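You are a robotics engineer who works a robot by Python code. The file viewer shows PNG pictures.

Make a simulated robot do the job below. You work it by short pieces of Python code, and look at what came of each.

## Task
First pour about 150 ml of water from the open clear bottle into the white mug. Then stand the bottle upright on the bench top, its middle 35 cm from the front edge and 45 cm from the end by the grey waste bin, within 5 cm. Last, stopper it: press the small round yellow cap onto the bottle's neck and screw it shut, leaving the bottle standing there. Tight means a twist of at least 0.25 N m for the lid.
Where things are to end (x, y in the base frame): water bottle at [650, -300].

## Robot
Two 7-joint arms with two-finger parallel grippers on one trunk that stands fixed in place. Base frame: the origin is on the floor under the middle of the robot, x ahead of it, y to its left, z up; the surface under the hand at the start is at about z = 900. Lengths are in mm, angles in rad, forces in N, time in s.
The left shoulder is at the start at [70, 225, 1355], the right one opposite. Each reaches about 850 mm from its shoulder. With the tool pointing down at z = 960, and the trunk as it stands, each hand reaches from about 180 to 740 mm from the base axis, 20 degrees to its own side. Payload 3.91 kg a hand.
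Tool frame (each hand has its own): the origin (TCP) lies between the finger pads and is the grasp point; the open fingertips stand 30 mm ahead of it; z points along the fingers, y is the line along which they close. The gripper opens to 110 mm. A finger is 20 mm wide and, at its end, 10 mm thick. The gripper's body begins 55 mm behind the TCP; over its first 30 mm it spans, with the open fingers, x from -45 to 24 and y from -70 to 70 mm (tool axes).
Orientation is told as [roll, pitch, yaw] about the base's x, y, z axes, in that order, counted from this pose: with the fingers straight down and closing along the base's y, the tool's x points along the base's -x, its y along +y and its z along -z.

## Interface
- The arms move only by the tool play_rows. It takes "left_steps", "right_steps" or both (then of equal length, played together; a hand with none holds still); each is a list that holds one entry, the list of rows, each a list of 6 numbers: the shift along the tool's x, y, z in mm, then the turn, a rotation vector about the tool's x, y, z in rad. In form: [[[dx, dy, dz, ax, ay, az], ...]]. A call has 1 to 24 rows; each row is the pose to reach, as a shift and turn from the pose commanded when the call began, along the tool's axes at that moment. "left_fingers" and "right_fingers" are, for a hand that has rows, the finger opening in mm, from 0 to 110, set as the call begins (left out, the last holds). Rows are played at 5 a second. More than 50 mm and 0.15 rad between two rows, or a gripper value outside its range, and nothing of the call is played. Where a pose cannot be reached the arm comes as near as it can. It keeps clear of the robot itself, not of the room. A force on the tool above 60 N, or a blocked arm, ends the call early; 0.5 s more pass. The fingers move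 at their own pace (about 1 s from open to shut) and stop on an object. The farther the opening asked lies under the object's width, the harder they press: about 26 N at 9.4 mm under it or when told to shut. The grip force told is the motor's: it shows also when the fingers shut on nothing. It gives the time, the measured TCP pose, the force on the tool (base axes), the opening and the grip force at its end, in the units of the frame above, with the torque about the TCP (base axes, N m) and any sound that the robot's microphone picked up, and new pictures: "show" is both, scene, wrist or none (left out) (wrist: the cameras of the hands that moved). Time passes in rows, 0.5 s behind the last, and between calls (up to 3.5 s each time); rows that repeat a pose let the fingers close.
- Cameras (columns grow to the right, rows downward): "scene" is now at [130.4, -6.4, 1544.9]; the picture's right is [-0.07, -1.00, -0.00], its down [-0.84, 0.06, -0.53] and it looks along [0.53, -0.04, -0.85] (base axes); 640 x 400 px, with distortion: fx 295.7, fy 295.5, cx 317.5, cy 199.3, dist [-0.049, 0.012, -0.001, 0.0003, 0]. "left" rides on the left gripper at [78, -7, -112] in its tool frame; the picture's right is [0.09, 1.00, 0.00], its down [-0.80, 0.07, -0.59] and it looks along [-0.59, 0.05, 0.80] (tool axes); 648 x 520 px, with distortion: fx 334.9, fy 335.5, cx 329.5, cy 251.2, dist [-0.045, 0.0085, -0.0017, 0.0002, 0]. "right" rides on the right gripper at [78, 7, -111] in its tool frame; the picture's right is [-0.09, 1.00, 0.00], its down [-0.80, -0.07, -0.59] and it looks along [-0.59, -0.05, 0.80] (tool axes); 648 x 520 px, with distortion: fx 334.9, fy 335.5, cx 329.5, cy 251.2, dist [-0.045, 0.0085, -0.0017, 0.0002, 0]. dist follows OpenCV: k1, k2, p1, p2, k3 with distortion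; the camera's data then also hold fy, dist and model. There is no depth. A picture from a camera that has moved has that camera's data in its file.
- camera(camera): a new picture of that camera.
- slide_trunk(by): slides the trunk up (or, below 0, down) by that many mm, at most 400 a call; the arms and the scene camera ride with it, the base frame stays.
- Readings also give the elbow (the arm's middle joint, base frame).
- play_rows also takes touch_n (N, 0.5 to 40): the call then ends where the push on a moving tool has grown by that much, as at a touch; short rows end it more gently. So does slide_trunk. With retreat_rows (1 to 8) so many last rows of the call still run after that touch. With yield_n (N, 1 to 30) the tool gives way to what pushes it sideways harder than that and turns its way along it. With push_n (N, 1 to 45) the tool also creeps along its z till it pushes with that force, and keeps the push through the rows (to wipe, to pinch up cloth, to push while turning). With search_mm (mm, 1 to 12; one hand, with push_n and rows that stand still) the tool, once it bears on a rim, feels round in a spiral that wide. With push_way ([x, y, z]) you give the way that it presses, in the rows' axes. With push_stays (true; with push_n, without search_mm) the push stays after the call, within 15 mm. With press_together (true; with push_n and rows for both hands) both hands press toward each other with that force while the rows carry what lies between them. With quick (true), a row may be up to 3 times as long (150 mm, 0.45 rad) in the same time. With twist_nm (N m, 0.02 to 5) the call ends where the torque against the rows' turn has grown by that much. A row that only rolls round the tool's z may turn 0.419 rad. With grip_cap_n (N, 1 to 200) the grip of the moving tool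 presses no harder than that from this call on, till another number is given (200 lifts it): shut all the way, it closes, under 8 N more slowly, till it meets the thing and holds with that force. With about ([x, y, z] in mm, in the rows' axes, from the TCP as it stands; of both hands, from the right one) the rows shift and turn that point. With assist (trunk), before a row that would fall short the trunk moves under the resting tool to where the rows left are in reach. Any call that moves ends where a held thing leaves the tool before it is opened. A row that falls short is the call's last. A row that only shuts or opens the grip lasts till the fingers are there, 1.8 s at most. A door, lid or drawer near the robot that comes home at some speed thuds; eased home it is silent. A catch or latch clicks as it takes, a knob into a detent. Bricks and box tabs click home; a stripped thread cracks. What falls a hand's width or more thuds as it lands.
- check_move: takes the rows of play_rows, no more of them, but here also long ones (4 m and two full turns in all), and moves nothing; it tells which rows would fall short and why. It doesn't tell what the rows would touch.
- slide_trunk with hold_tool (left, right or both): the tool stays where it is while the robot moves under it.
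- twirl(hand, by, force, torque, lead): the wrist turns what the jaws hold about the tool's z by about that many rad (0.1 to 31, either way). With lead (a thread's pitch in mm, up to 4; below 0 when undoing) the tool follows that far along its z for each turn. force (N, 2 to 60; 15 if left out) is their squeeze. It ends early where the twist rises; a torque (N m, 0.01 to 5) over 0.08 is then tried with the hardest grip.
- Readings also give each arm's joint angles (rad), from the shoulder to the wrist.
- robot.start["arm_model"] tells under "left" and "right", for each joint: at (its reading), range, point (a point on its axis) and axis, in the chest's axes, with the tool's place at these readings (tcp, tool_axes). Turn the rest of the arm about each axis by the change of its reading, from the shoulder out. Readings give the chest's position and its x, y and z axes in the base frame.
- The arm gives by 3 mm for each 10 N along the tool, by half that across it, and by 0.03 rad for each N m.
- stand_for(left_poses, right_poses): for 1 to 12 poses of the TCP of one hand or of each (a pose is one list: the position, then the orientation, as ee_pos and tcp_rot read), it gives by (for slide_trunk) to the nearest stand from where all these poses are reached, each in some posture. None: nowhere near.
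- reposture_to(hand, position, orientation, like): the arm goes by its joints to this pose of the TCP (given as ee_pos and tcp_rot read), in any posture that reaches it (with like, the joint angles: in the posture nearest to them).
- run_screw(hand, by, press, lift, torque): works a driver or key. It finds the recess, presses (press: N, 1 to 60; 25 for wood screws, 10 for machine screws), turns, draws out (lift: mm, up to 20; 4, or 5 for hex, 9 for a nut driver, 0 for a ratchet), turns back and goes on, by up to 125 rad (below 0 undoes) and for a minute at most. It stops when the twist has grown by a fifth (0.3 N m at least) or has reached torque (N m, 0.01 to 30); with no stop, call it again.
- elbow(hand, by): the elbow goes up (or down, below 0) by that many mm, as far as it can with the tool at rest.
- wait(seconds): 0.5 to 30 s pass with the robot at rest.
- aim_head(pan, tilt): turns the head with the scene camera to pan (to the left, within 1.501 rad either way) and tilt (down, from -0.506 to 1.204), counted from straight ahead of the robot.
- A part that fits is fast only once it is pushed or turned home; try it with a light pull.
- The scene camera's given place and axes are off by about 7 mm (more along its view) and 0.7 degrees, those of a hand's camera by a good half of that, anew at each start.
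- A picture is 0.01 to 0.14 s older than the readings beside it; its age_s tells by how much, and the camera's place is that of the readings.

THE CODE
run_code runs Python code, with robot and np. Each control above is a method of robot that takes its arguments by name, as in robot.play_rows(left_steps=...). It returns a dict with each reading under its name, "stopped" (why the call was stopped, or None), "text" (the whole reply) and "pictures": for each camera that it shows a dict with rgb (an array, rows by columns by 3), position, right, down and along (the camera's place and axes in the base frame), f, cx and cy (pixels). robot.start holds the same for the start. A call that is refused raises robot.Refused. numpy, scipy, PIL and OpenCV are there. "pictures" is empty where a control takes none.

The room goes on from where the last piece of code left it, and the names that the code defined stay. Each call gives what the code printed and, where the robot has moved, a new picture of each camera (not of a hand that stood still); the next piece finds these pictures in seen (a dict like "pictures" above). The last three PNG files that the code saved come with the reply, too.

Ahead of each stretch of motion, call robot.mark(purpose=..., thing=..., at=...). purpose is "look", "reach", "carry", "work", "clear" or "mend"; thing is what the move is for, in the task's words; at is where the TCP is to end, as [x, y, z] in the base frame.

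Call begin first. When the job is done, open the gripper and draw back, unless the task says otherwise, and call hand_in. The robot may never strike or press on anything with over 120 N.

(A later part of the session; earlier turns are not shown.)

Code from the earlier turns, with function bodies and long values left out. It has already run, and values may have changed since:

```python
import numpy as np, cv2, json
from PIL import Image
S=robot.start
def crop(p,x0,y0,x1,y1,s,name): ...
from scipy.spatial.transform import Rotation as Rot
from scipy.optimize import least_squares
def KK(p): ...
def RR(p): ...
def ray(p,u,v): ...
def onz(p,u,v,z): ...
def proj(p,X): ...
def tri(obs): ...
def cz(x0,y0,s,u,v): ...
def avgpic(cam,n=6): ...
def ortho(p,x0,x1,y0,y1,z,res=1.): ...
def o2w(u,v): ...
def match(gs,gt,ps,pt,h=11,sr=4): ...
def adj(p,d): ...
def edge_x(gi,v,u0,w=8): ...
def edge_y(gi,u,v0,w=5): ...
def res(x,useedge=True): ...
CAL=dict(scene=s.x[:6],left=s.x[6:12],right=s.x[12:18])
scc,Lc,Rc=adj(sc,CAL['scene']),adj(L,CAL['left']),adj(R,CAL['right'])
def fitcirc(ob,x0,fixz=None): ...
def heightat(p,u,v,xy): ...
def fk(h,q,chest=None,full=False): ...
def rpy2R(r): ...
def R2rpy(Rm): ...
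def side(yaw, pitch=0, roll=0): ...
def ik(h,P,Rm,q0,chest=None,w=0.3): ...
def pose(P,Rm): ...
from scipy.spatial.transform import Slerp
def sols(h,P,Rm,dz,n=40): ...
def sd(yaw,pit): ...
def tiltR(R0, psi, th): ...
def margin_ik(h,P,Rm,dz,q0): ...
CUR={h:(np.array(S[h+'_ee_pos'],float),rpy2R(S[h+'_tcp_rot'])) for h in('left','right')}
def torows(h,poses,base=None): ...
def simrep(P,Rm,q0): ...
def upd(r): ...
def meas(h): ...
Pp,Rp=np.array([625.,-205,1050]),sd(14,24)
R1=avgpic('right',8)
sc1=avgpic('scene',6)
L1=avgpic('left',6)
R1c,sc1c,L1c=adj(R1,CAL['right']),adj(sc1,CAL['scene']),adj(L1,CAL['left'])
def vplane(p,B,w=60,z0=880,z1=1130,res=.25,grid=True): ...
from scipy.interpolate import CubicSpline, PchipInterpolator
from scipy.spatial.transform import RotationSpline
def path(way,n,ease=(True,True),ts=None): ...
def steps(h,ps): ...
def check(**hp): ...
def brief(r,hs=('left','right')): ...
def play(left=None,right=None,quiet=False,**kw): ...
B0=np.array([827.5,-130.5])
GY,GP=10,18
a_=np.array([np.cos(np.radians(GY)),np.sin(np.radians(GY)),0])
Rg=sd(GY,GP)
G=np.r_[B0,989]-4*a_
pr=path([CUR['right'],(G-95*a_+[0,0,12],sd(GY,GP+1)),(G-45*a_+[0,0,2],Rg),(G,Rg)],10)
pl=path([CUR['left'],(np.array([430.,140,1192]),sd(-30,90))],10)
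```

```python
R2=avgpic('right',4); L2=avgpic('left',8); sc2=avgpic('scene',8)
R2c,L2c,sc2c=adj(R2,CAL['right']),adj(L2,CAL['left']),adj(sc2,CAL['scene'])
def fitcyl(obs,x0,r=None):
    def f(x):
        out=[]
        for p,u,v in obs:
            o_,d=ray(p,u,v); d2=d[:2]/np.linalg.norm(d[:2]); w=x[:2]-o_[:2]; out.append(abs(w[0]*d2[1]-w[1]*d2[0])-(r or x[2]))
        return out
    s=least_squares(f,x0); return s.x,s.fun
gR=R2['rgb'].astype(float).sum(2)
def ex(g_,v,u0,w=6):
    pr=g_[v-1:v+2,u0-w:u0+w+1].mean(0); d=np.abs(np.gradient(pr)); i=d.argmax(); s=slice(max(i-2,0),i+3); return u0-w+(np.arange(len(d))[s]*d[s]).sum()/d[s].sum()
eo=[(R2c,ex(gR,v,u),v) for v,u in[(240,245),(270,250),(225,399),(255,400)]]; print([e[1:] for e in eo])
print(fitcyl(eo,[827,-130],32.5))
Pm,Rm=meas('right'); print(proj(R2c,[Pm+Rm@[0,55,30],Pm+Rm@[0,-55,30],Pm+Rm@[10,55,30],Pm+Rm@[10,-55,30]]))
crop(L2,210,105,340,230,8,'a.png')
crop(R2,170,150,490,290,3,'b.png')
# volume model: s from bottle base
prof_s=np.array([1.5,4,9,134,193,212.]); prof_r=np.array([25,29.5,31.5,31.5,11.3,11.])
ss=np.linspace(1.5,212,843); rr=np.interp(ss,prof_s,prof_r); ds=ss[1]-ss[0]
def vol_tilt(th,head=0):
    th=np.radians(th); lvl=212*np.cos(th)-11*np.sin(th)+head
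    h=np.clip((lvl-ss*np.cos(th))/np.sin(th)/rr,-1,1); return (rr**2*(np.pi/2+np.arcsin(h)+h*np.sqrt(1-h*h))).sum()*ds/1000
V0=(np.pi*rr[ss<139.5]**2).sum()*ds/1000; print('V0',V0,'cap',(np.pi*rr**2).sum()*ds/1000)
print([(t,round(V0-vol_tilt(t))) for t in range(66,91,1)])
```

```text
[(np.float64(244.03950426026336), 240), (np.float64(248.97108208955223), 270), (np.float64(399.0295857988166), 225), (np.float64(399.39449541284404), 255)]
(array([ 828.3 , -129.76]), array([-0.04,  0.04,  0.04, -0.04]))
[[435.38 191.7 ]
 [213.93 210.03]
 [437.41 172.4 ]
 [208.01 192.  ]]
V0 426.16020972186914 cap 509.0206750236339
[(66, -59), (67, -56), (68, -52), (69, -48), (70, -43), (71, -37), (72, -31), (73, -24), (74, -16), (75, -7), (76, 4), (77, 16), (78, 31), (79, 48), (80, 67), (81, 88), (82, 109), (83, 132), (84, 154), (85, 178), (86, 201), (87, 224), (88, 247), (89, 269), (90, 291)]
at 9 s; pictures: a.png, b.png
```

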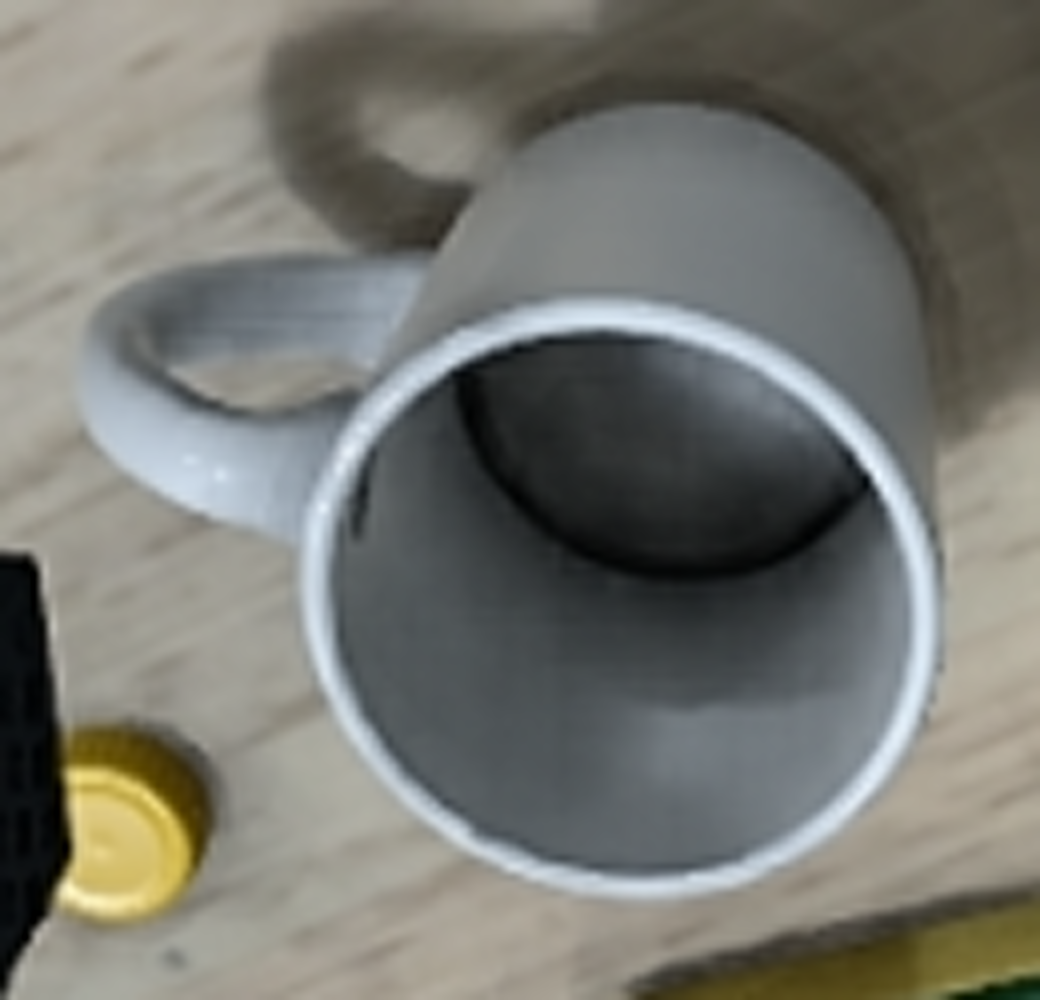

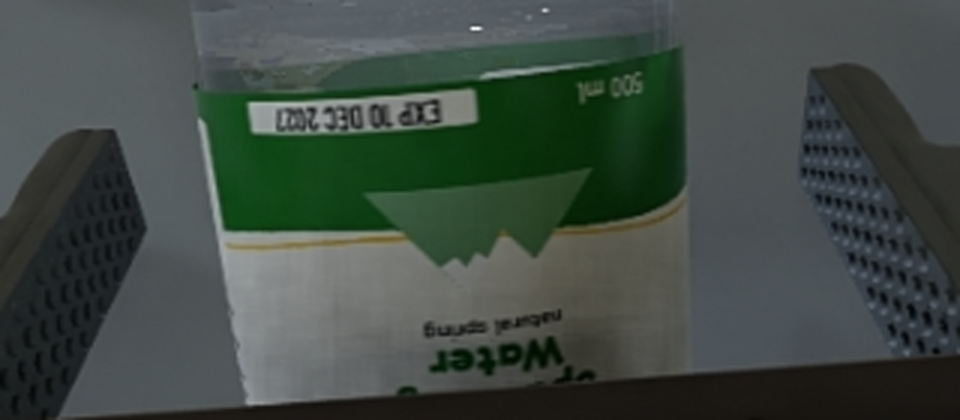

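```python
ob=[(L2c,*cz(210,105,8,*q)) for q in [(317,580),(345,460),(440,358),(600,315),(740,355),(860,455),(925,610),(895,745),(790,852),(650,886),(500,850),(370,735)]]
ob0=[(scc,*cz(240,178,10,*q)) for q in [(80,272),(120,175),(200,115),(275,102),(350,122),(410,180),(430,255),(400,330),(320,392),(230,408),(150,388),(95,335)]]+[(Lc,*cz(140,0,6,*q)) for q in [(461,70),(470,160),(510,260),(580,342),(660,385),(730,396),(810,376),(885,310),(930,215),(944,130),(930,50)]]
MUG,_=fitcirc(ob+ob0,[470,80,990,40]); print('rim',MUG,_)
print('inner rim',fitcirc([(L2c,*cz(210,105,8,*q)) for q in [(334,585),(600,333),(910,615),(650,873),(385,728),(850,470),(445,375),(785,838)]],[470,80,990,40],MUG[2]))
fl=[(L2c,*cz(210,105,8,*q)) for q in [(462,390),(490,465),(550,532),(620,564),(700,574),(790,548),(855,495)]]+[(Lc,*cz(140,0,6,*q)) for q in [(612,40),(612,120),(650,225),(720,288),(800,308),(860,295)]]
print('floor',fitcirc(fl,[470,80,905,33]))
# bottle pose -> tool pose
Pm,Rm=meas('right'); Bxy=np.array([828.2,-129.8]); MOUTH0=np.r_[Bxy,1111.]
m_t=Rm.T@(MOUTH0-Pm); Rup=Rm.copy(); print('mouth in tool',m_t, 'axis',Rm.T@[0,0,1])
YAW0=np.degrees(np.arctan2(Rm[1,2],Rm[0,2]))
def Rz(d): return Rot.from_euler('z',d,degrees=True).as_matrix()
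def bp(mouth,psi,th):
    Rt=tiltR(Rz(psi-YAW0)@Rup,psi,th); return np.array(mouth,float)-Rt@m_t,Rt
PSI=50; dd=np.array([-np.sin(np.radians(PSI)),np.cos(np.radians(PSI))])
def mo(back,z): return np.r_[MUG[:2]-back*dd,z]
def clear(P,Rt):
    box=np.array([[x,y,z] for x in(-45,24) for y in(-72,72) for z in(-55,-130)])@Rt.T+P
    ax=Rt@(Rup.T@[0,0,1]); m=P+Rt@m_t; e1=np.cross(ax,[.3,.2,.1]);e1/=np.linalg.norm(e1);e2=np.cross(ax,e1)
    s=np.linspace(0,212,107); r_=np.interp(s,[0,8,134,193,196,197,202,203,212],[27,32.5,32.5,12.5,12.5,17,17,13,13]); an=np.linspace(0,6.283,36)
    pts=(m+(s-212)[:,None,None]*ax+r_[:,None,None]*(np.cos(an)[None,:,None]*e1+np.sin(an)[None,:,None]*e2)).reshape(-1,3)
    rad=np.hypot(*(pts[:,:2]-MUG[:2]).T); dm=np.hypot(np.maximum(np.abs(rad-38)-2,0),np.maximum(pts[:,2]-MUG[2]-1,0)).min()
    return dict(mouth=m.round(0),tilt=round(np.degrees(np.arccos(np.clip(ax[2],-1,1))),1),body=round(box[:,2].min()),cam=round((P+Rt@[78,7,-111])[2]-25),bottle=round(pts[:,2].min()),mug=round(dm))
way=[CUR['right'],bp([818,-131,1133],YAW0,0),bp([750,-122,1150],20,2),bp([640,-62,1142],37,22),bp(mo(60,1092),48,50),bp(mo(18,1045),PSI,69)]
pc=path(way,24,ts=[0,.35,1.0,2.0,3.1,4.1])
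for p in pc: print(p[0].round(0),clear(*p))
for th,z in[(75,1036),(80,1029),(85,1024)]: print(clear(*bp(mo(17,z),PSI,th)))
check(right=pc)
```

```text
rim [472.1   74.25 993.38  37.65] 1.4818761058992536
inner rim (array([472.96,  73.88, 993.38,  35.66]), np.float64(1.0601269912198674))
floor (array([471.9 ,  74.57, 909.66,  32.78]), np.float64(0.6488596971817557))
mouth in tool [-117.42   -0.72  -35.37] axis [-0.95 -0.   -0.31]
[ 823. -131.  993.] {'mouth': array([ 826., -131., 1115.]), 'tilt': np.float64(0.2), 'body': 987, 'cam': 928, 'bottle': 903, 'mug': 337}
[ 822. -131. 1000.] {'mouth': array([ 824., -131., 1122.]), 'tilt': np.float64(0.1), 'body': 994, 'cam': 935, 'bottle': 910, 'mug': 336}
[ 817. -131. 1008.] {'mouth': array([ 820., -131., 1130.]), 'tilt': np.float64(0.0), 'body': 1002, 'cam': 943, 'bottle': 918, 'mug': 332}
[ 808. -131. 1015.] {'mouth': array([ 812., -131., 1137.]), 'tilt': np.float64(0.1), 'body': 1009, 'cam': 950, 'bottle': 925, 'mug': 324}
[ 789. -130. 1021.] {'mouth': array([ 792., -129., 1144.]), 'tilt': np.float64(0.2), 'body': 1015, 'cam': 957, 'bottle': 932, 'mug': 307}
[ 764. -128. 1026.] {'mouth': array([ 767., -126., 1149.]), 'tilt': np.float64(0.9), 'body': 1019, 'cam': 962, 'bottle': 936, 'mug': 286}
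[ 744. -126. 1028.] {'mouth': array([ 745., -120., 1150.]), 'tilt': np.float64(2.5), 'body': 1018, 'cam': 963, 'bottle': 937, 'mug': 268}
[ 726. -123. 1028.] {'mouth': array([ 724., -112., 1150.]), 'tilt': np.float64(5.2), 'body': 1015, 'cam': 963, 'bottle': 936, 'mug': 252}
[ 709. -118. 1028.] {'mouth': array([ 702., -100., 1149.]), 'tilt': np.float64(8.9), 'body': 1011, 'cam': 963, 'bottle': 936, 'mug': 236}
[ 693. -112. 1028.] {'mouth': array([ 680.,  -87., 1148.]), 'tilt': np.float64(13.3), 'body': 1006, 'cam': 963, 'bottle': 935, 'mug': 219}
[ 677. -106. 1028.] {'mouth': array([ 657.,  -73., 1145.]), 'tilt': np.float64(18.1), 'body': 1000, 'cam': 963, 'bottle': 935, 'mug': 200}
[ 661.  -98. 1028.] {'mouth': array([ 634.,  -58., 1141.]), 'tilt': np.float64(23.3), 'body': 994, 'cam': 964, 'bottle': 935, 'mug': 180}
[ 644.  -86. 1027.] {'mouth': array([ 609.,  -40., 1135.]), 'tilt': np.float64(28.6), 'body': 987, 'cam': 964, 'bottle': 936, 'mug': 157}
[ 626.  -71. 1024.] {'mouth': array([ 583.,  -19., 1126.]), 'tilt': np.float64(33.9), 'body': 979, 'cam': 962, 'bottle': 935, 'mug': 130}
[ 610.  -55. 1021.] {'mouth': array([ 558.,    2., 1116.]), 'tilt': np.float64(39.1), 'body': 971, 'cam': 960, 'bottle': 934, 'mug': 104}
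[ 596.  -41. 1017.] {'mouth': array([ 537.,   20., 1105.]), 'tilt': np.float64(44.2), 'body': 963, 'cam': 959, 'bottle': 934, 'mug': 82}
[ 587.  -31. 1014.] {'mouth': array([ 521.,   33., 1095.]), 'tilt': np.float64(48.8), 'body': 956, 'cam': 957, 'bottle': 935, 'mug': 65}
[ 582.  -25. 1011.] {'mouth': array([ 511.,   41., 1085.]), 'tilt': np.float64(53.1), 'body': 950, 'cam': 957, 'bottle': 936, 'mug': 54}
[ 578.  -21. 1008.] {'mouth': array([ 503.,   49., 1076.]), 'tilt': np.float64(57.0), 'body': 945, 'cam': 956, 'bottle': 937, 'mug': 45}
[ 575.  -17. 1006.] {'mouth': array([ 496.,   54., 1067.]), 'tilt': np.float64(60.6), 'body': 941, 'cam': 956, 'bottle': 938, 'mug': 36}
[ 573.  -15. 1004.] {'mouth': array([ 491.,   59., 1059.]), 'tilt': np.float64(63.7), 'body': 937, 'cam': 955, 'bottle': 939, 'mug': 29}
[ 572.  -14. 1002.] {'mouth': array([ 488.,   61., 1052.]), 'tilt': np.float64(66.2), 'body': 934, 'cam': 955, 'bottle': 940, 'mug': 24}
[ 572.  -13. 1001.] {'mouth': array([ 487.,   62., 1047.]), 'tilt': np.float64(68.0), 'body': 932, 'cam': 955, 'bottle': 941, 'mug': 21}
[ 572.  -13. 1001.] {'mouth': array([ 486.,   63., 1045.]), 'tilt': np.float64(69.0), 'body': 931, 'cam': 955, 'bottle': 942, 'mug': 19}
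{'mouth': array([ 485.,   63., 1036.]), 'tilt': np.float64(75.0), 'body': 933, 'cam': 962, 'bottle': 952, 'mug': 16}
{'mouth': array([ 485.,   63., 1029.]), 'tilt': np.float64(80.0), 'body': 935, 'cam': 969, 'bottle': 962, 'mug': 14}
{'mouth': array([ 485.,   63., 1024.]), 'tilt': np.float64(85.0), 'body': 941, 'cam': 978, 'bottle': 974, 'mug': 12}
{'right': (np.float64(25.0), 0.103)} every row is in reach
at 9 s; pictures: scene
```

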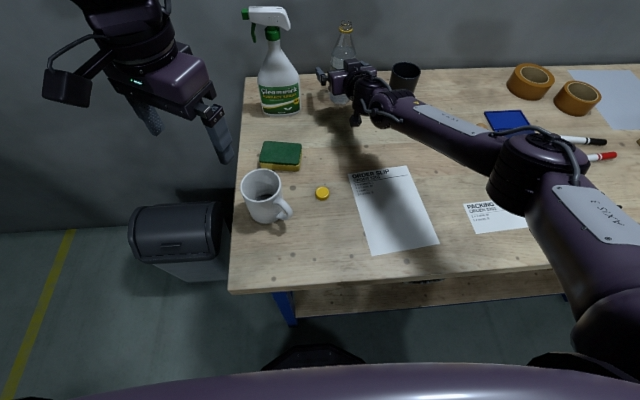

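```python
r=play(right=[CUR['right']]*2,right_fingers=0,grip_cap_n=20)
if 58<r['right_opening']<67 and r['right_grasp_force']>12:
    robot.mark(purpose='carry',thing='open clear bottle',at=[float(a) for a in pc[-1][0]])
    r=play(right=pc)
    r=upd(robot.wait(seconds=2)); print(r['text'])
```

```text
t 11.3 stopped None chest [5.7, 0.5, 1284.8]
  right [825.1, -129.2, 990.7] [-0.006, -1.255, 0.177] F [0.1, -0.9, 0.4] T [0.0, -0.04, 0.0] open 60.7 17.4 q [1.143, 0.344, -1.503, 0.819, 0.08, -0.305, 1.412] el [333.6, -305.3, 1168.3]
   {'left_mean force': [0.07, 0.05, 0.01], 'right_mean force': [0.05, -0.28, 0.14], "right joints allow a turn about the tool's z of": [3.491, -5.411]}
t 16.4 stopped None chest [5.4, 0.2, 1286.5]
  right [571.6, -14.6, 1000.0] [-1.447, -0.345, 2.102] F [0.0, -0.7, -4.7] T [0.04, 0.08, 0.02] open 60.7 17.5 q [1.145, 0.691, -1.981, 1.773, 0.712, -0.44, -0.099] el [286.3, -401.6, 1179.2]
   {"right joints allow a turn about the tool's z of": [4.189, -3.142]}
t: 18.4
left_ee_pos: [429.8, 141.9, 1190.9]
left_tcp_rot: [0.003, -0.001, -0.523]
left_wrist_force: [0.0, -0.8, 0.5]
left_mean force: [-0.01, -0.13, 0.07]
left_torque: [0.01, 0.0, 0.0]
left_opening: 110.2
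left_grasp_force: 0.0
left_joint angles: [2.517, 0.555, -2.143, 1.97, -1.265, 0.702, 2.339]
left_elbow: [233.0, 369.2, 1494.5]
right_ee_pos: [571.5, -14.4, 1000.3]
right_tcp_rot: [-1.447, -0.346, 2.101]
right_wrist_force: [-0.2, 0.1, -4.2]
right_mean force: [-0.15, -0.03, -4.06]
right_torque: [0.0, 0.06, -0.01]
right_opening: 60.7
right_grasp_force: 17.7
right_joint angles: [1.147, 0.691, -1.979, 1.773, 0.712, -0.44, -0.098]
right_elbow: [286.3, -401.6, 1179.2]
trunk travel left (down, up): [-780.0, 160.0]
chest position: [5.3, 0.2, 1286.5]
chest axes: [[1.0, 0.0, -0.0044], [0.0, 1.0, 0.0001], [0.0044, -0.0001, 1.0]]
head pan, tilt: [-0.072, 1.004]
at 18 s; pictures: scene, right
```

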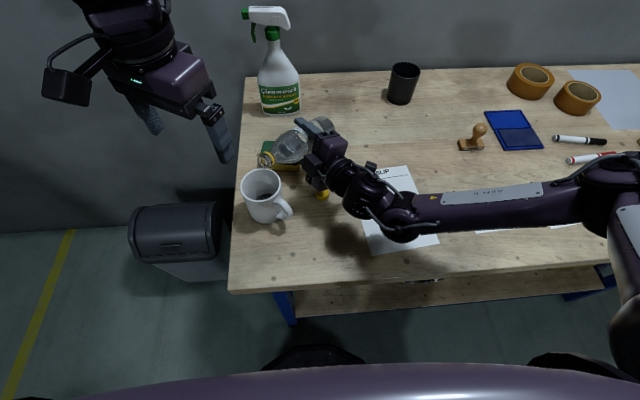

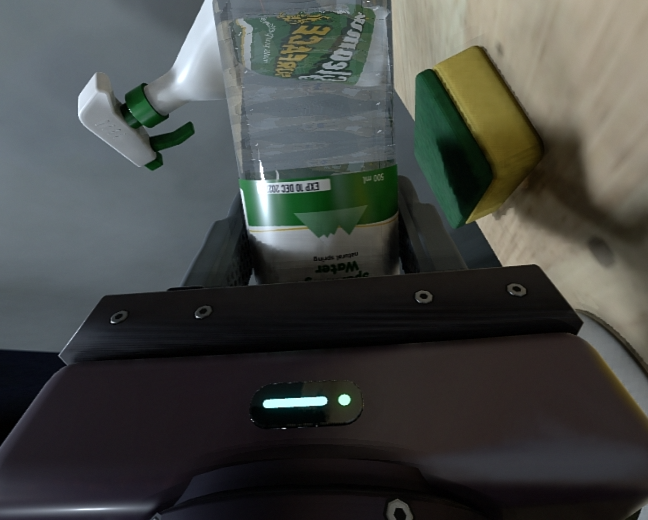

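```python
L3=avgpic('left',8); sc3=avgpic('scene',8); L3c,sc3c=adj(L3,CAL['left']),adj(sc3,CAL['scene'])
def circ(c,n,r,k=40):
    n=np.array(n,float);n/=np.linalg.norm(n);e1=np.cross(n,[.3,.2,.1]);e1/=np.linalg.norm(e1);e2=np.cross(n,e1);a=np.linspace(0,2*np.pi,k)
    return np.array(c)+r*(np.outer(np.cos(a),e1)+np.outer(np.sin(a),e2))
def over(p,box,s,curves,name,gain=1):
    x0,y0,x1,y1=box; im=cv2.resize(p['rgb'][y0:y1,x0:x1],None,fx=s,fy=s,interpolation=cv2.INTER_CUBIC)
    im=np.clip(im.astype(float)*gain,0,255).astype(np.uint8)
    for c in curves:
        for u,v in proj(p,c): cv2.circle(im,(int((u-x0+.5)*s),int((v-y0+.5)*s)),1,(255,0,0),-1)
    if name: Image.fromarray(im).save(name)
    return im
def bottle_now():
    P,Rt=meas('right'); return P+Rt@m_t,Rt@(Rup.T@[0,0,1])
m,ax=bottle_now(); print(m,np.degrees(np.arccos(ax[2])))
cv=[circ(m,ax,12.5),circ(m-13*ax,ax,16.5),circ(MUG[:3],[0,0,1],37.7)]
over(L3c,(200,120,350,300),6,cv,'a.png'); over(sc3c,(230,115,350,230),9,cv,'b.png')
```

```text
[ 486.31   61.71 1044.91] 68.85224405685939
at 18 s; pictures: a.png, b.png
```

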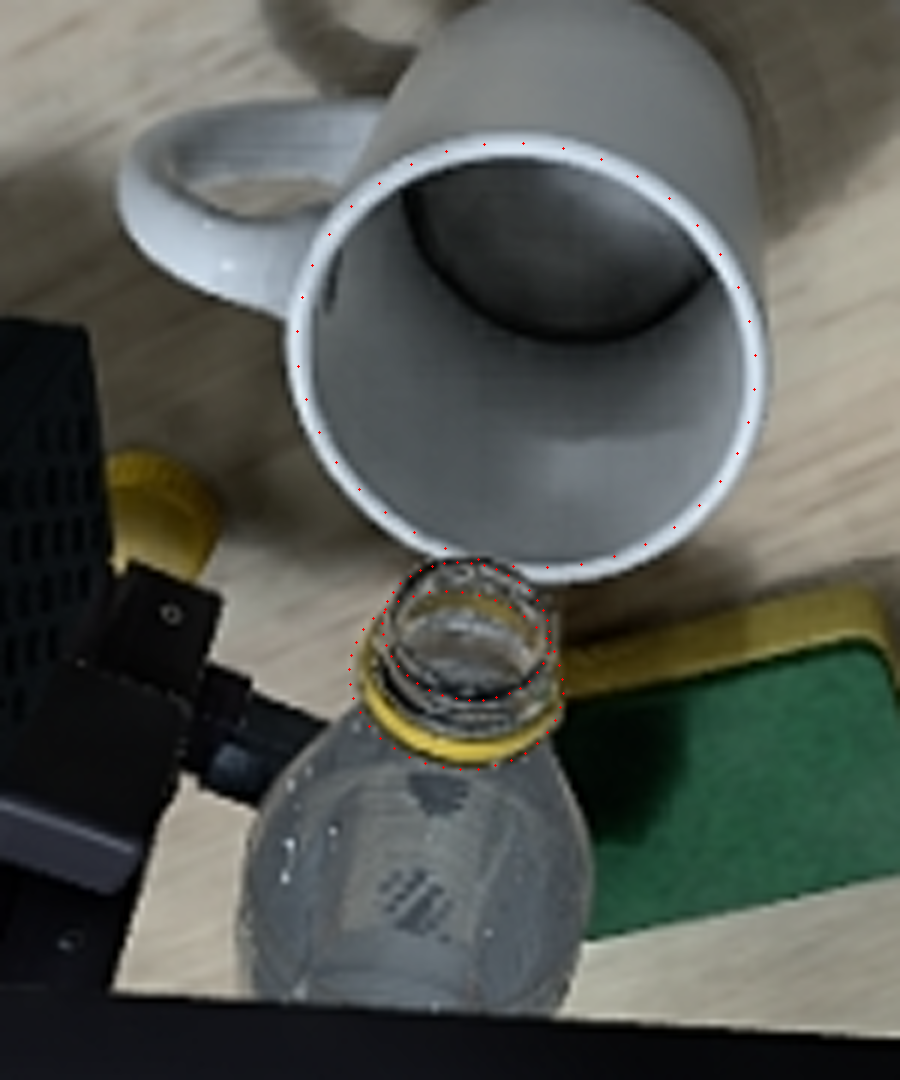

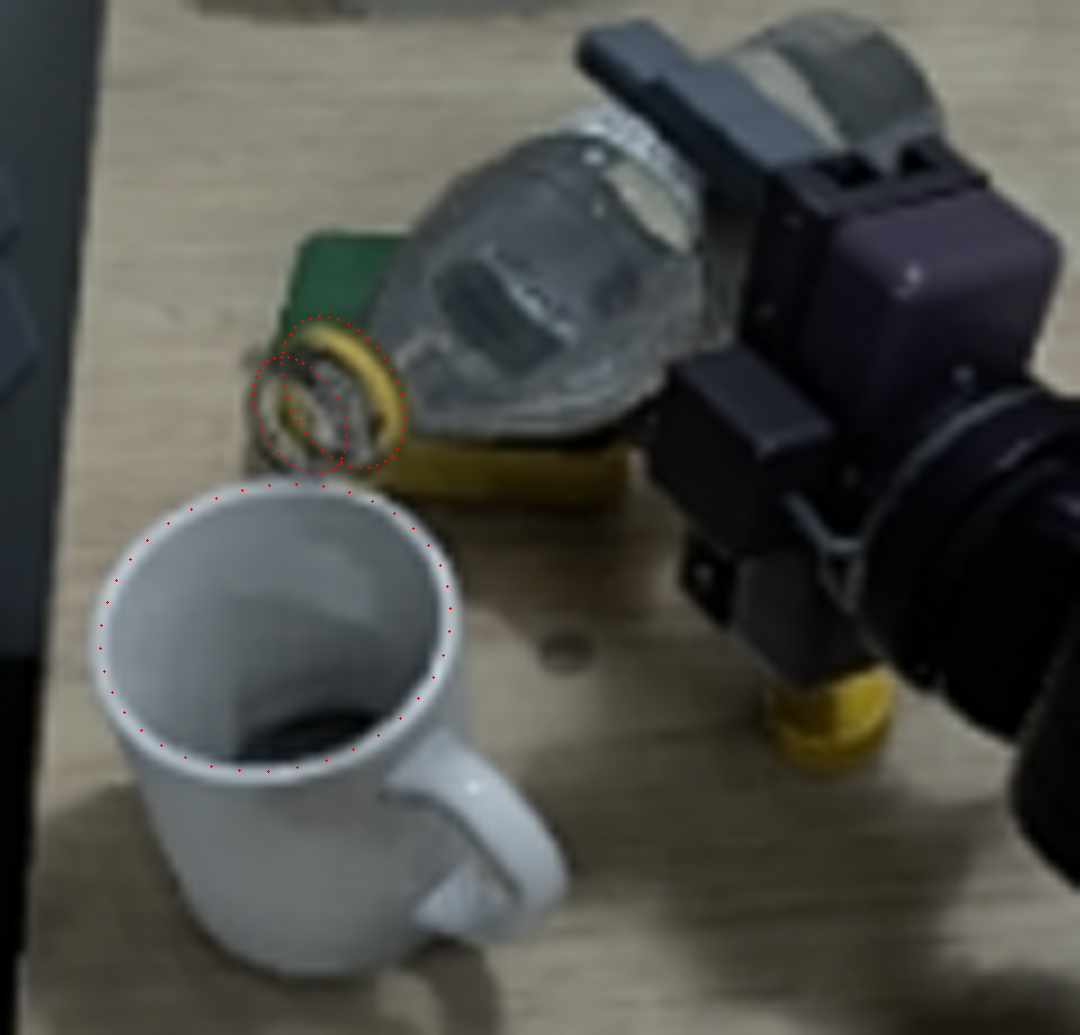

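```python
def pourpose(th): return bp(mo(np.interp(th,[69,76],[18,13]),np.interp(th,[60,69,75,80,85,90],[1067,1045,1035,1029,1024,1021])),PSI,th)
ths=[69.6,70.8,72.2,73.6,74.8,75.8,76.6,77.3,77.9,78.5,79,79.5,80,80.4,80.8,81.2,81.6,81.9,82.2,82.4,82.5]
pp=[pourpose(t) for t in ths]; print(min(clear(*p)['mug'] for p in pp))
robot.mark(purpose='work',thing='water from the bottle into the white mug',at=[float(a) for a in pp[-1][0]])
r=play(right=pp)
A1=robot.camera(camera='left')['pictures']['left']
r=upd(robot.wait(seconds=2)); print(r['right_mean force'],r['right_torque'],r['text'][-200:])
A2=robot.camera(camera='left')['pictures']['left']
m,ax=bottle_now(); print(m,np.degrees(np.arccos(ax[2])))
Image.fromarray(np.hstack([over(p,(230,130,340,260),6,[],None) for p in(A1,A2)])).save('a.png')
```

```text
11
t 22.8 stopped None chest [6.4, -0.6, 1283.3]
  right [573.3, -14.8, 1009.7] [-1.527, -0.12, 2.122] F [0.0, -0.1, -3.4] T [0.01, 0.01, 0.03] open 60.7 17.4 q [1.169, 0.658, -2.044, 1.749, 0.838, -0.435, -0.339] el [295.9, -392.4, 1177.7]
   {"right joints allow a turn about the tool's z of": [4.538, -2.967]}
[0.21, 0.12, -3.72] [0.03, 0.02, 0.03] -392.4, 1177.7]
trunk travel left (down, up): [-780.0, 160.0]
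chest position: [6.4, -0.6, 1283.3]
chest axes: [[1.0, 0.0, -0.0044], [0.0, 1.0, 0.0], [0.0044, 0.0, 1.0]]
head pan, tilt: [-0.072, 1.004]
[ 482.32   65.79 1026.11] 82.54383005946632
at 25 s; pictures: scene, right, a.png
```

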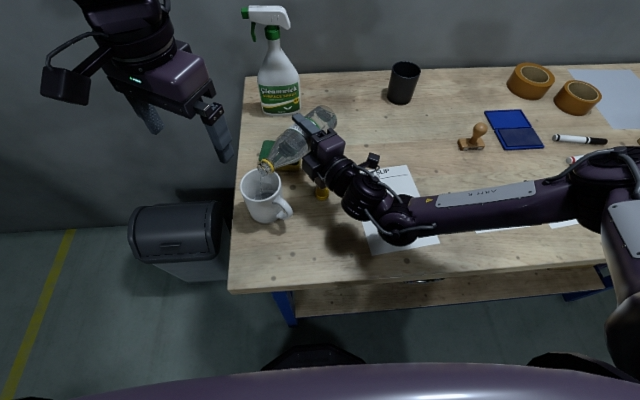

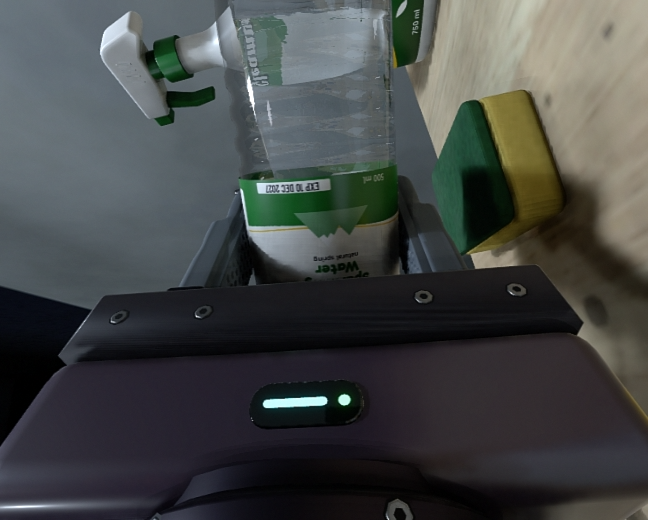

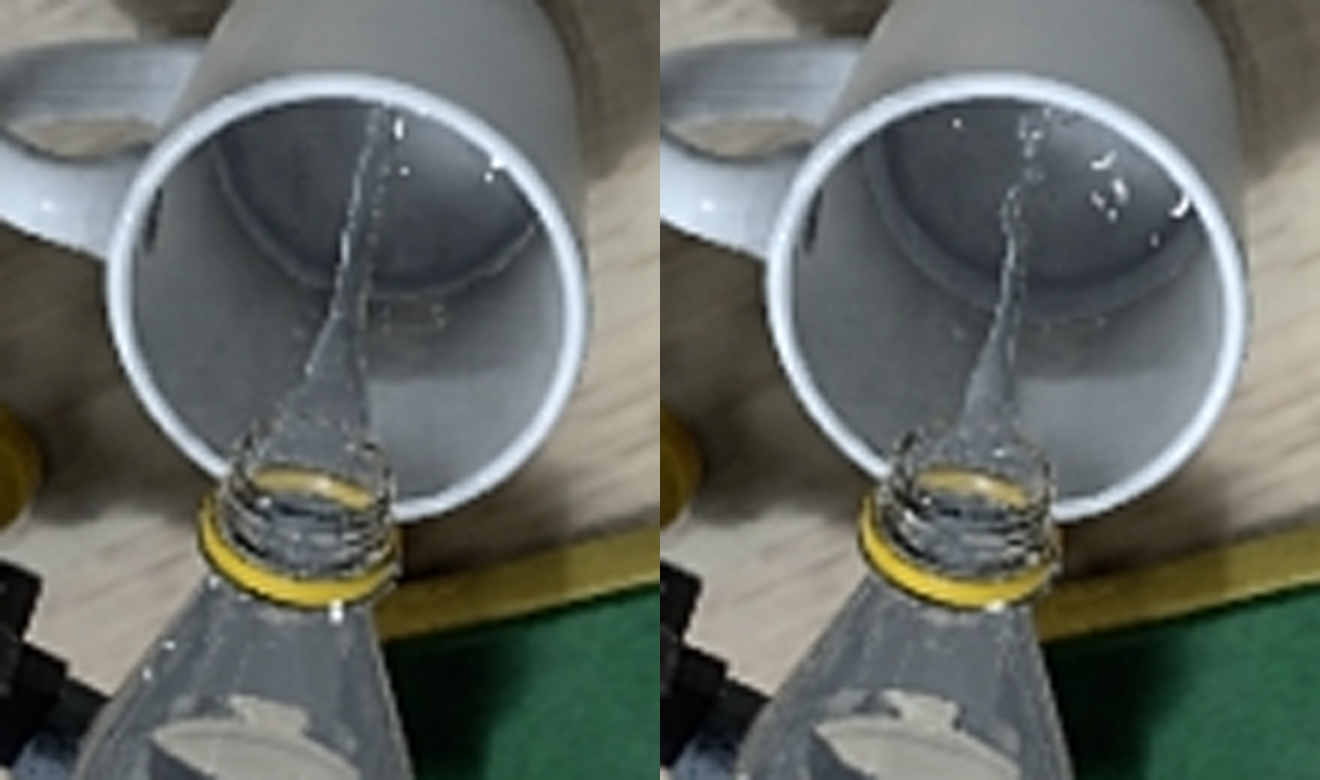

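```python
A3=robot.camera(camera='left'); print(A3['text']); A3=A3['pictures']['left']
def rin(z): return np.interp(z,[905,993],[33.5,35.7])
def unwrap(p,z0=895,z1=995,res=.2,lab=True):
    p=adj(p,CAL['left']); d=MUG[:2]-p['position'][:2]; a0=np.arctan2(d[1],d[0])
    an=a0+np.radians(np.linspace(80,-80,400)); zs=np.arange(z1,z0,-res); Z,A=np.meshgrid(zs,an,indexing='ij'); r_=rin(Z)
    X=np.c_[(MUG[0]+r_*np.cos(A)).ravel(),(MUG[1]+r_*np.sin(A)).ravel(),Z.ravel()]
    uv=proj(p,X).reshape(Z.shape+(2,)).astype(np.float32); im=cv2.remap(p['rgb'],uv[...,0],uv[...,1],cv2.INTER_CUBIC)
    im=np.clip((im.astype(float)-30)*2,0,255).astype(np.uint8)
    for z in range(900,z1,10):
        y=int((z1-z)/res); cv2.line(im,(0,y),(15,y),(255,0,0),1); cv2.line(im,(385,y),(400,y),(255,0,0),1); cv2.putText(im,str(z),(17,y+4),0,.4,(255,255,0),1)
    return im
Image.fromarray(np.vstack([np.hstack([unwrap(L3),unwrap(A1)]),np.hstack([unwrap(A2),unwrap(A3)])])).save('a.png')
over(A3,(230,130,340,260),7,[],'b.png')
```

```text
taken
at 29 s; pictures: a.png, b.png
```

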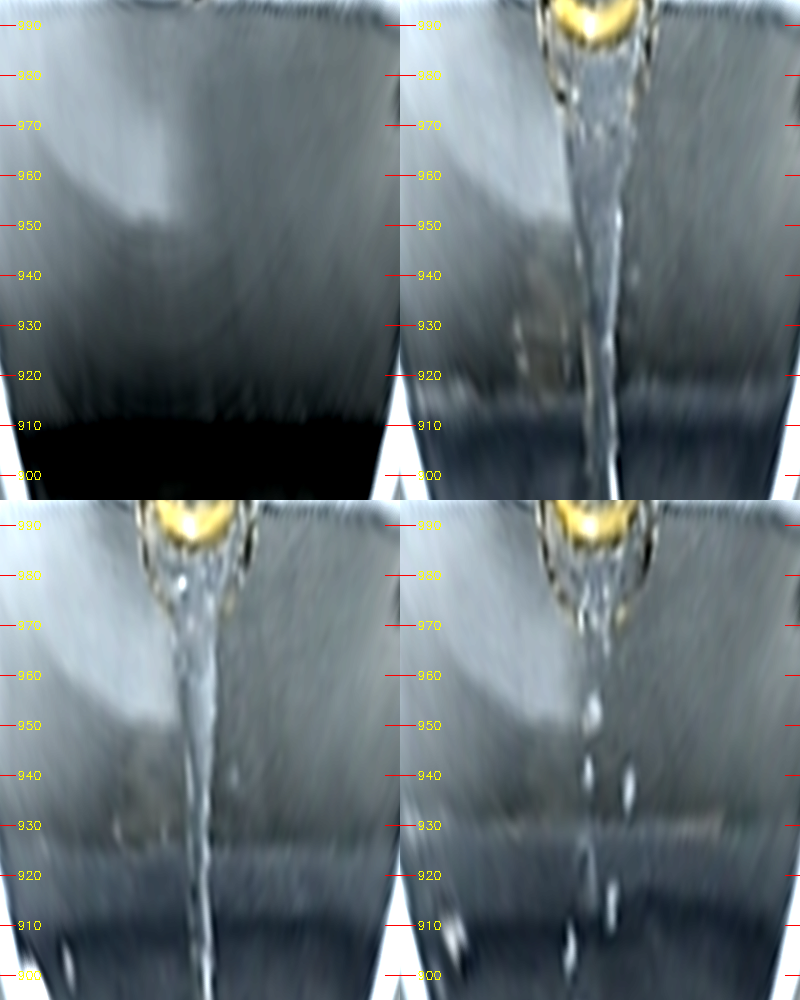

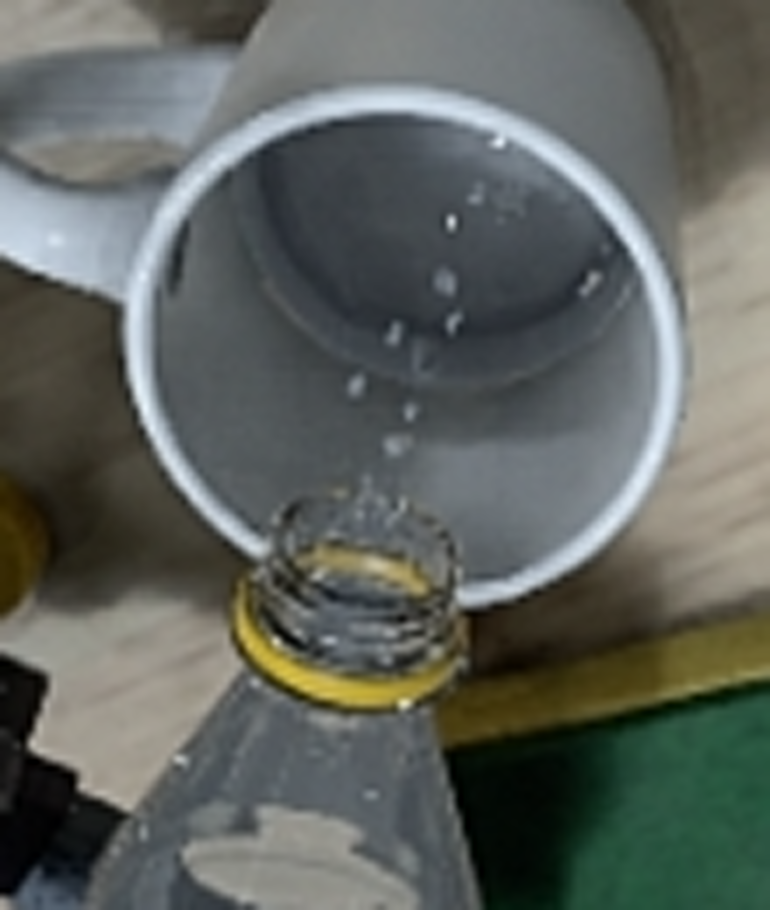

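```python
sc4=avgpic('scene',6); sc4c=adj(sc4,CAL['scene']); A3=avgpic('left',6); A3c=adj(A3,CAL['left'])
def dark_ring(p,z,r):
    # darkest point across the floor ring, along visible far side
    g_=cv2.cvtColor(p['rgb'],cv2.COLOR_RGB2GRAY).astype(np.float32); out=[]
    d=MUG[:2]-p['position'][:2]; a0=np.arctan2(d[1],d[0])
    for a in a0+np.radians(np.arange(-75,76,10)):
        rs=np.arange(r-4,r+4,.1); X=np.c_[MUG[0]+rs*np.cos(a),MUG[1]+rs*np.sin(a),np.full(len(rs),z)]; uv=proj(p,X).astype(np.float32)
        if uv[:,1].min()<1: continue
        rim=[np.hypot(*(onz(p,*uv[k],MUG[2])[:2]-MUG[:2])) for k in(0,-1)]
        if max(rim)>34: continue
        v=cv2.remap(g_,uv[None,:,0],uv[None,:,1],cv2.INTER_CUBIC)[0]; k=v.argmin()
        if 3<k<len(rs)-4: out.append((p,*uv[k]))
    return out
ob=sum([dark_ring(p,909,33) for p in(Lc,L1c,L2c,L3c)],[]); print(len(ob),fitcirc(ob,[472,74,909,33]))
ob=sum([dark_ring(p,909,33) for p in(L2c,L3c)],[]); print(len(ob),[fitcirc(ob,[472,74,909,33],z)[0] for z in(905,908,911)])
over(sc4c,(236,155,296,225),14,[circ(np.r_[MUG[:2],931],[0,0,1],34.2),circ(MUG[:3],[0,0,1],37.7)],'a.png',1.4)
over(A3c,(240,135,335,225),10,[circ(np.r_[MUG[:2],931],[0,0,1],34.2),circ(MUG[:3],[0,0,1],37.7)],'b.png',1.4)
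TH=np.arange(60,92,.25); HD=np.arange(0,25,.25); VT=np.array([[vol_tilt(t,h) for h in HD] for t in TH])
from scipy.interpolate import RegularGridInterpolator
def simflow(hist,k,off,n=2,t0=18.4,t1=40,dt=.02):
    V=0;out=[];ts=np.arange(t0,t1,dt)
    for t in ts:
        th=np.interp(t,*hist)+off; i=int(np.clip((th-60)/.25,0,len(TH)-2)); f=np.clip((th-TH[i])/.25,0,1); row=VT[i]*(1-f)+VT[i+1]*f
        h=np.interp(V0-V,row,HD); V+=k*7**2*(h/7)**n*dt; out.append(V)
    return ts,np.array(out)
H=[[18.4]+[18.4+.1+.2*(i+1) for i in range(len(ths))],[68.9]+ths]
def Vmug(z,fl=908.5): zz=np.linspace(fl,z,50); return np.trapezoid(np.pi*(rin(zz)-.2)**2,zz)/1000
data=[(22.75,917.5),(24.75,925.5),(28.4,931)]
for fl_ in(906,908.5,910):
  for n in(1.5,2):
    def f(x):
        ts,V=simflow(H,x[0],x[1],n,t1=29); return [np.interp(t,ts,V)-Vmug(z,fl_) for t,z in data]
    s=least_squares(f,[.3,0],diff_step=1e-3,x_scale=[.1,1]); print(fl_,n,s.x,s.fun,Vmug(931,fl_))
```

```text
52 (array([471.61,  74.63, 912.41,  31.6 ]), np.float64(1.0854556218362923))
28 [array([473.6 ,  72.54, 905.  ,  32.23]), array([472.74,  73.29, 908.  ,  31.98]), array([471.88,  74.05, 911.  ,  31.74])]
906 1.5 [ 0.43 -0.43] [ 0.6  -0.65  0.17] 88.8689006029992
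906 2 [0.32 0.21] [ 0.69 -0.78  0.23] 88.8689006029992
908.5 1.5 [ 0.33 -0.55] [ 1.71 -1.57  0.3 ] 80.13024794594868
908.5 2 [0.23 0.18] [ 1.69 -1.63  0.36] 80.13024794594868
910 1.5 [ 0.28 -0.55] [ 2.66 -2.15  0.27] 74.87132684601903
910 2 [0.18 0.28] [ 2.57 -2.2   0.37] 74.87132684601903
at 33 s; pictures: a.png, b.png
```

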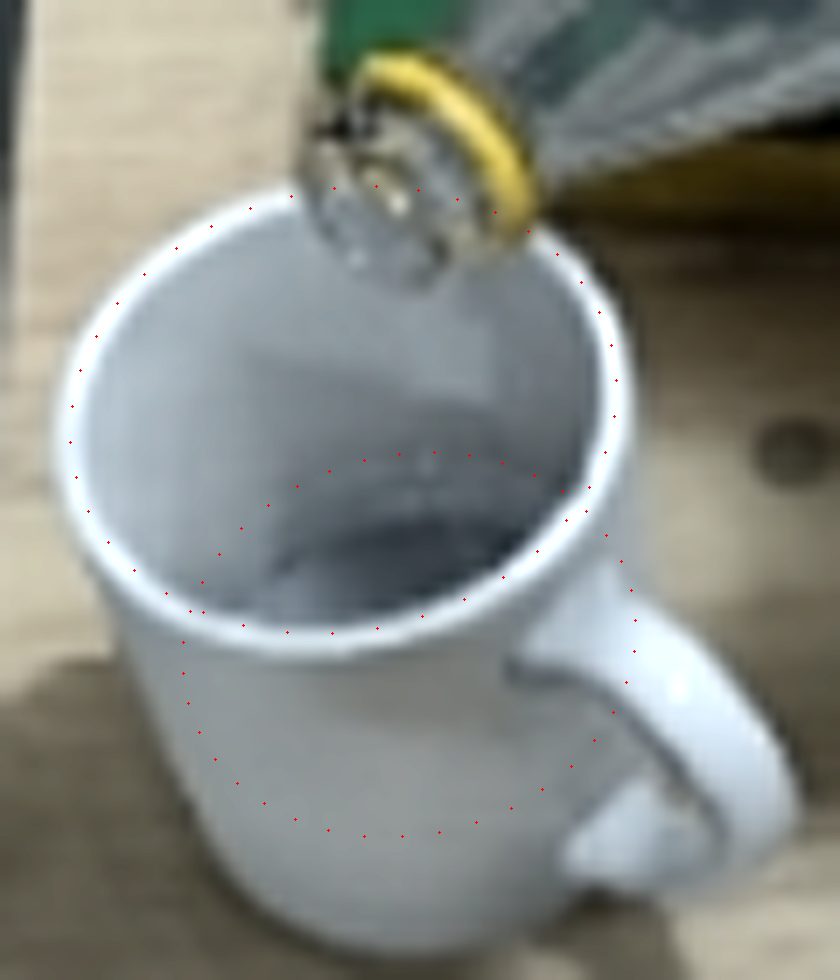

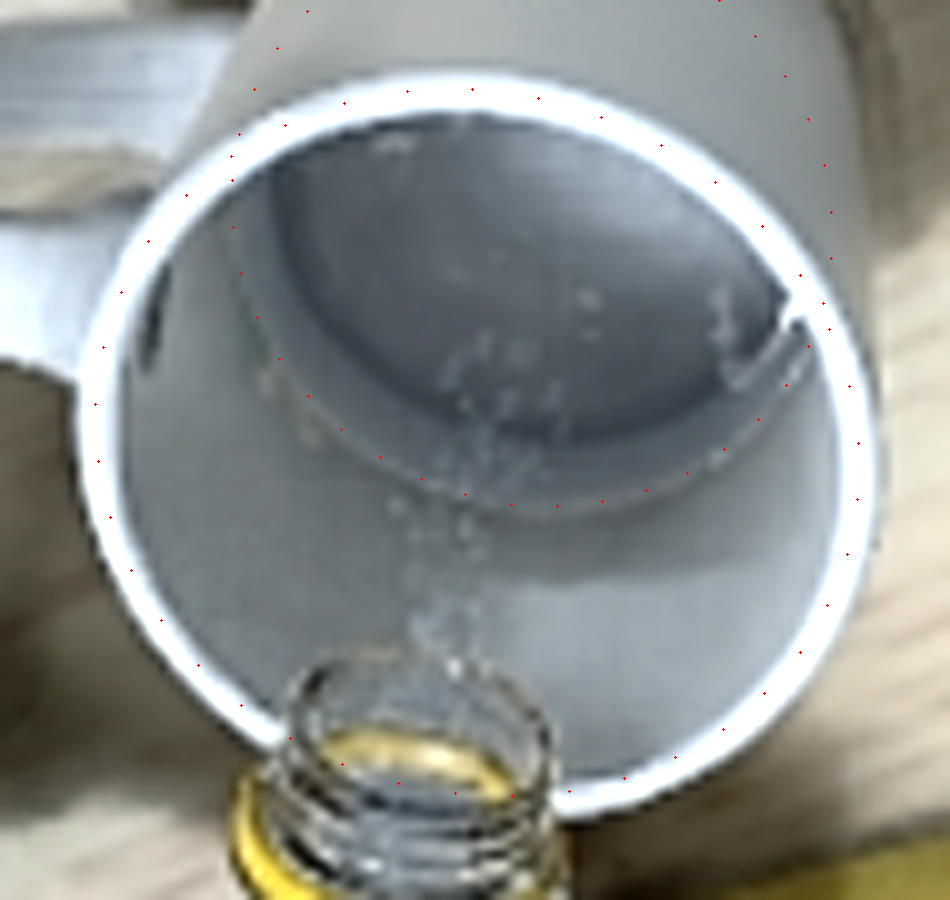

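```python
FL=909.
data=[(22.75,917.5),(24.75,925.5),(28.4,931),(32.5,933)]
def f(x):
    ts,V=simflow(H,x[0],x[1],1.5,t1=33); return [np.interp(t,ts,V)-Vmug(z,FL) for t,z in data]
s=least_squares(f,[.3,-.5],diff_step=1e-3,x_scale=[.1,1]); kq,off=s.x; print(s.x,s.fun)
T0=36.5; frac=np.array([.1,.3,.55,.8,.95,1.])
best=None
for th2 in np.arange(84,87.1,.1):
    H2=[H[0]+[T0]+list(T0+.1+.2*np.arange(1,7)),H[1]+[82.5]+list(82.5+(th2-82.5)*frac)]
    ts,V=simflow(H2,kq,off,1.5,t1=46); v=np.interp(T0+1.7+3+4,ts,V)
    if v<=146: best=(th2,v,np.interp(T0+4.7,ts,V))
print(best); th2=best[0]
pp=[pourpose(82.5+(th2-82.5)*k) for k in frac]
r=play(right=pp); tA=r['t']; A4=robot.camera(camera='left')['pictures']['left']
r=upd(robot.wait(seconds=3)); print(r['t'],r['right_mean force'])
A5=avgpic('left',3)
m,ax=bottle_now(); print(m,np.degrees(np.arccos(ax[2])))
Image.fromarray(np.hstack([unwrap(A3),unwrap(A4),unwrap(A5)])).save('a.png')
over(A5,(230,130,340,260),7,[],'b.png')
```

```text
[ 0.37 -0.89] [ 2.52 -1.51 -1.3   1.01]
(np.float64(85.29999999999993), np.float64(144.70569419289444), np.float64(130.40424918367626))
t 38.0 stopped None chest [6.3, -0.5, 1283.3]
  right [573.2, -15.2, 1013.6] [-1.541, -0.075, 2.126] F [0.9, 0.5, -3.5] T [-0.02, 0.06, 0.02] open 60.7 16.8 q [1.173, 0.654, -2.049, 1.747, 0.855, -0.433, -0.387] el [295.0, -395.6, 1180.7]
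   {"right joints allow a turn about the tool's z of": [4.538, -2.793]}
41.1 [0.02, 0.04, -2.94]
[ 481.63   65.47 1024.27] 85.24244332114638
at 41 s; pictures: scene, right, a.png, b.png
```

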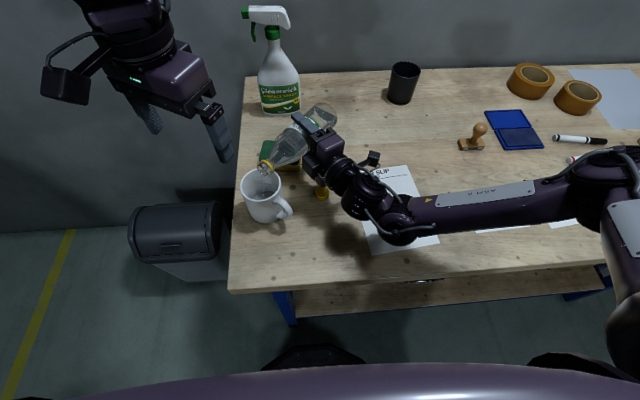

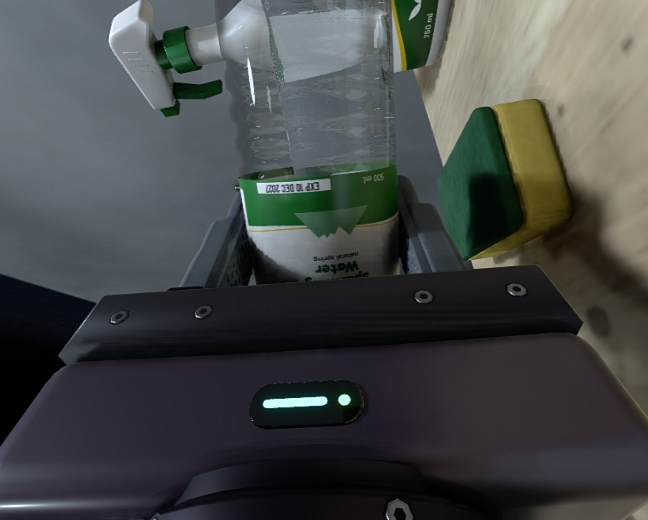

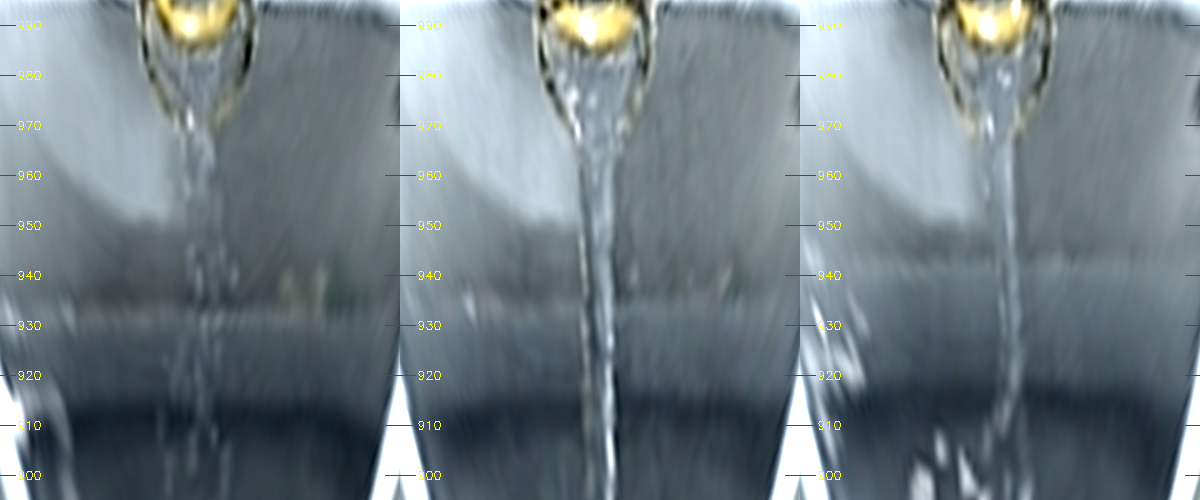

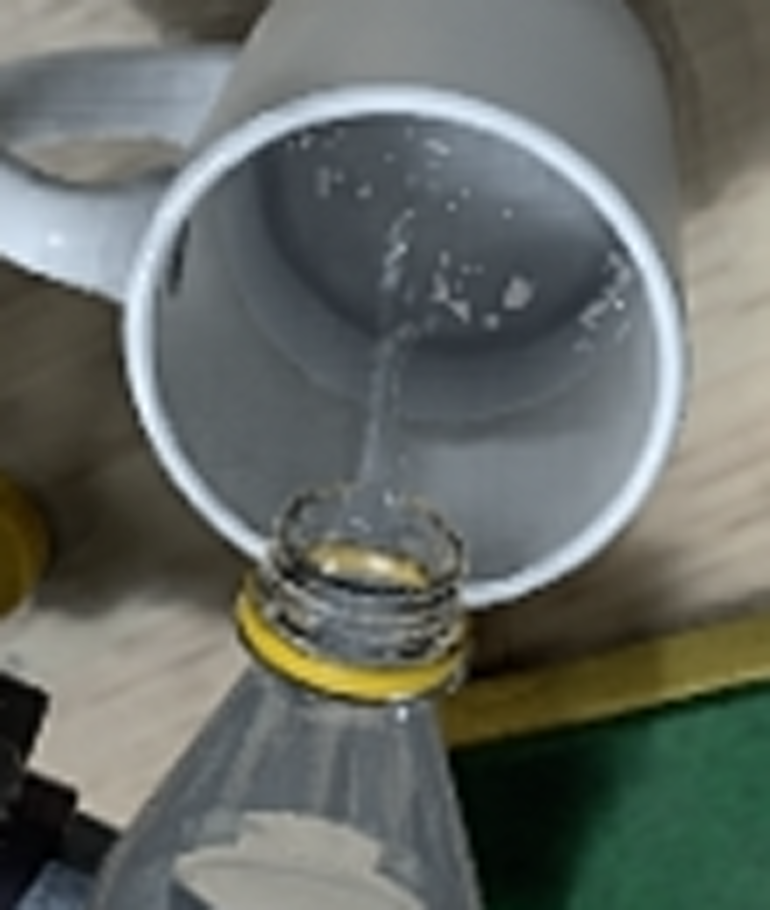

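```python
A6=avgpic('left',3)
r=upd(robot.wait(seconds=2)); print(r['t'],r['right_mean force'])
A7=avgpic('left',4)
Image.fromarray(np.hstack([unwrap(A5),unwrap(A6),unwrap(A7)])).save('a.png')
over(A7,(230,130,340,260),7,[],'b.png')
print([(z,round(Vmug(z,FL))) for z in range(943,956,2)])
```

```text
47.2 [0.03, -0.03, -2.68]
[(943, 122), (945, 130), (947, 137), (949, 144), (951, 152), (953, 159), (955, 167)]
at 48 s; pictures: scene, a.png, b.png
```

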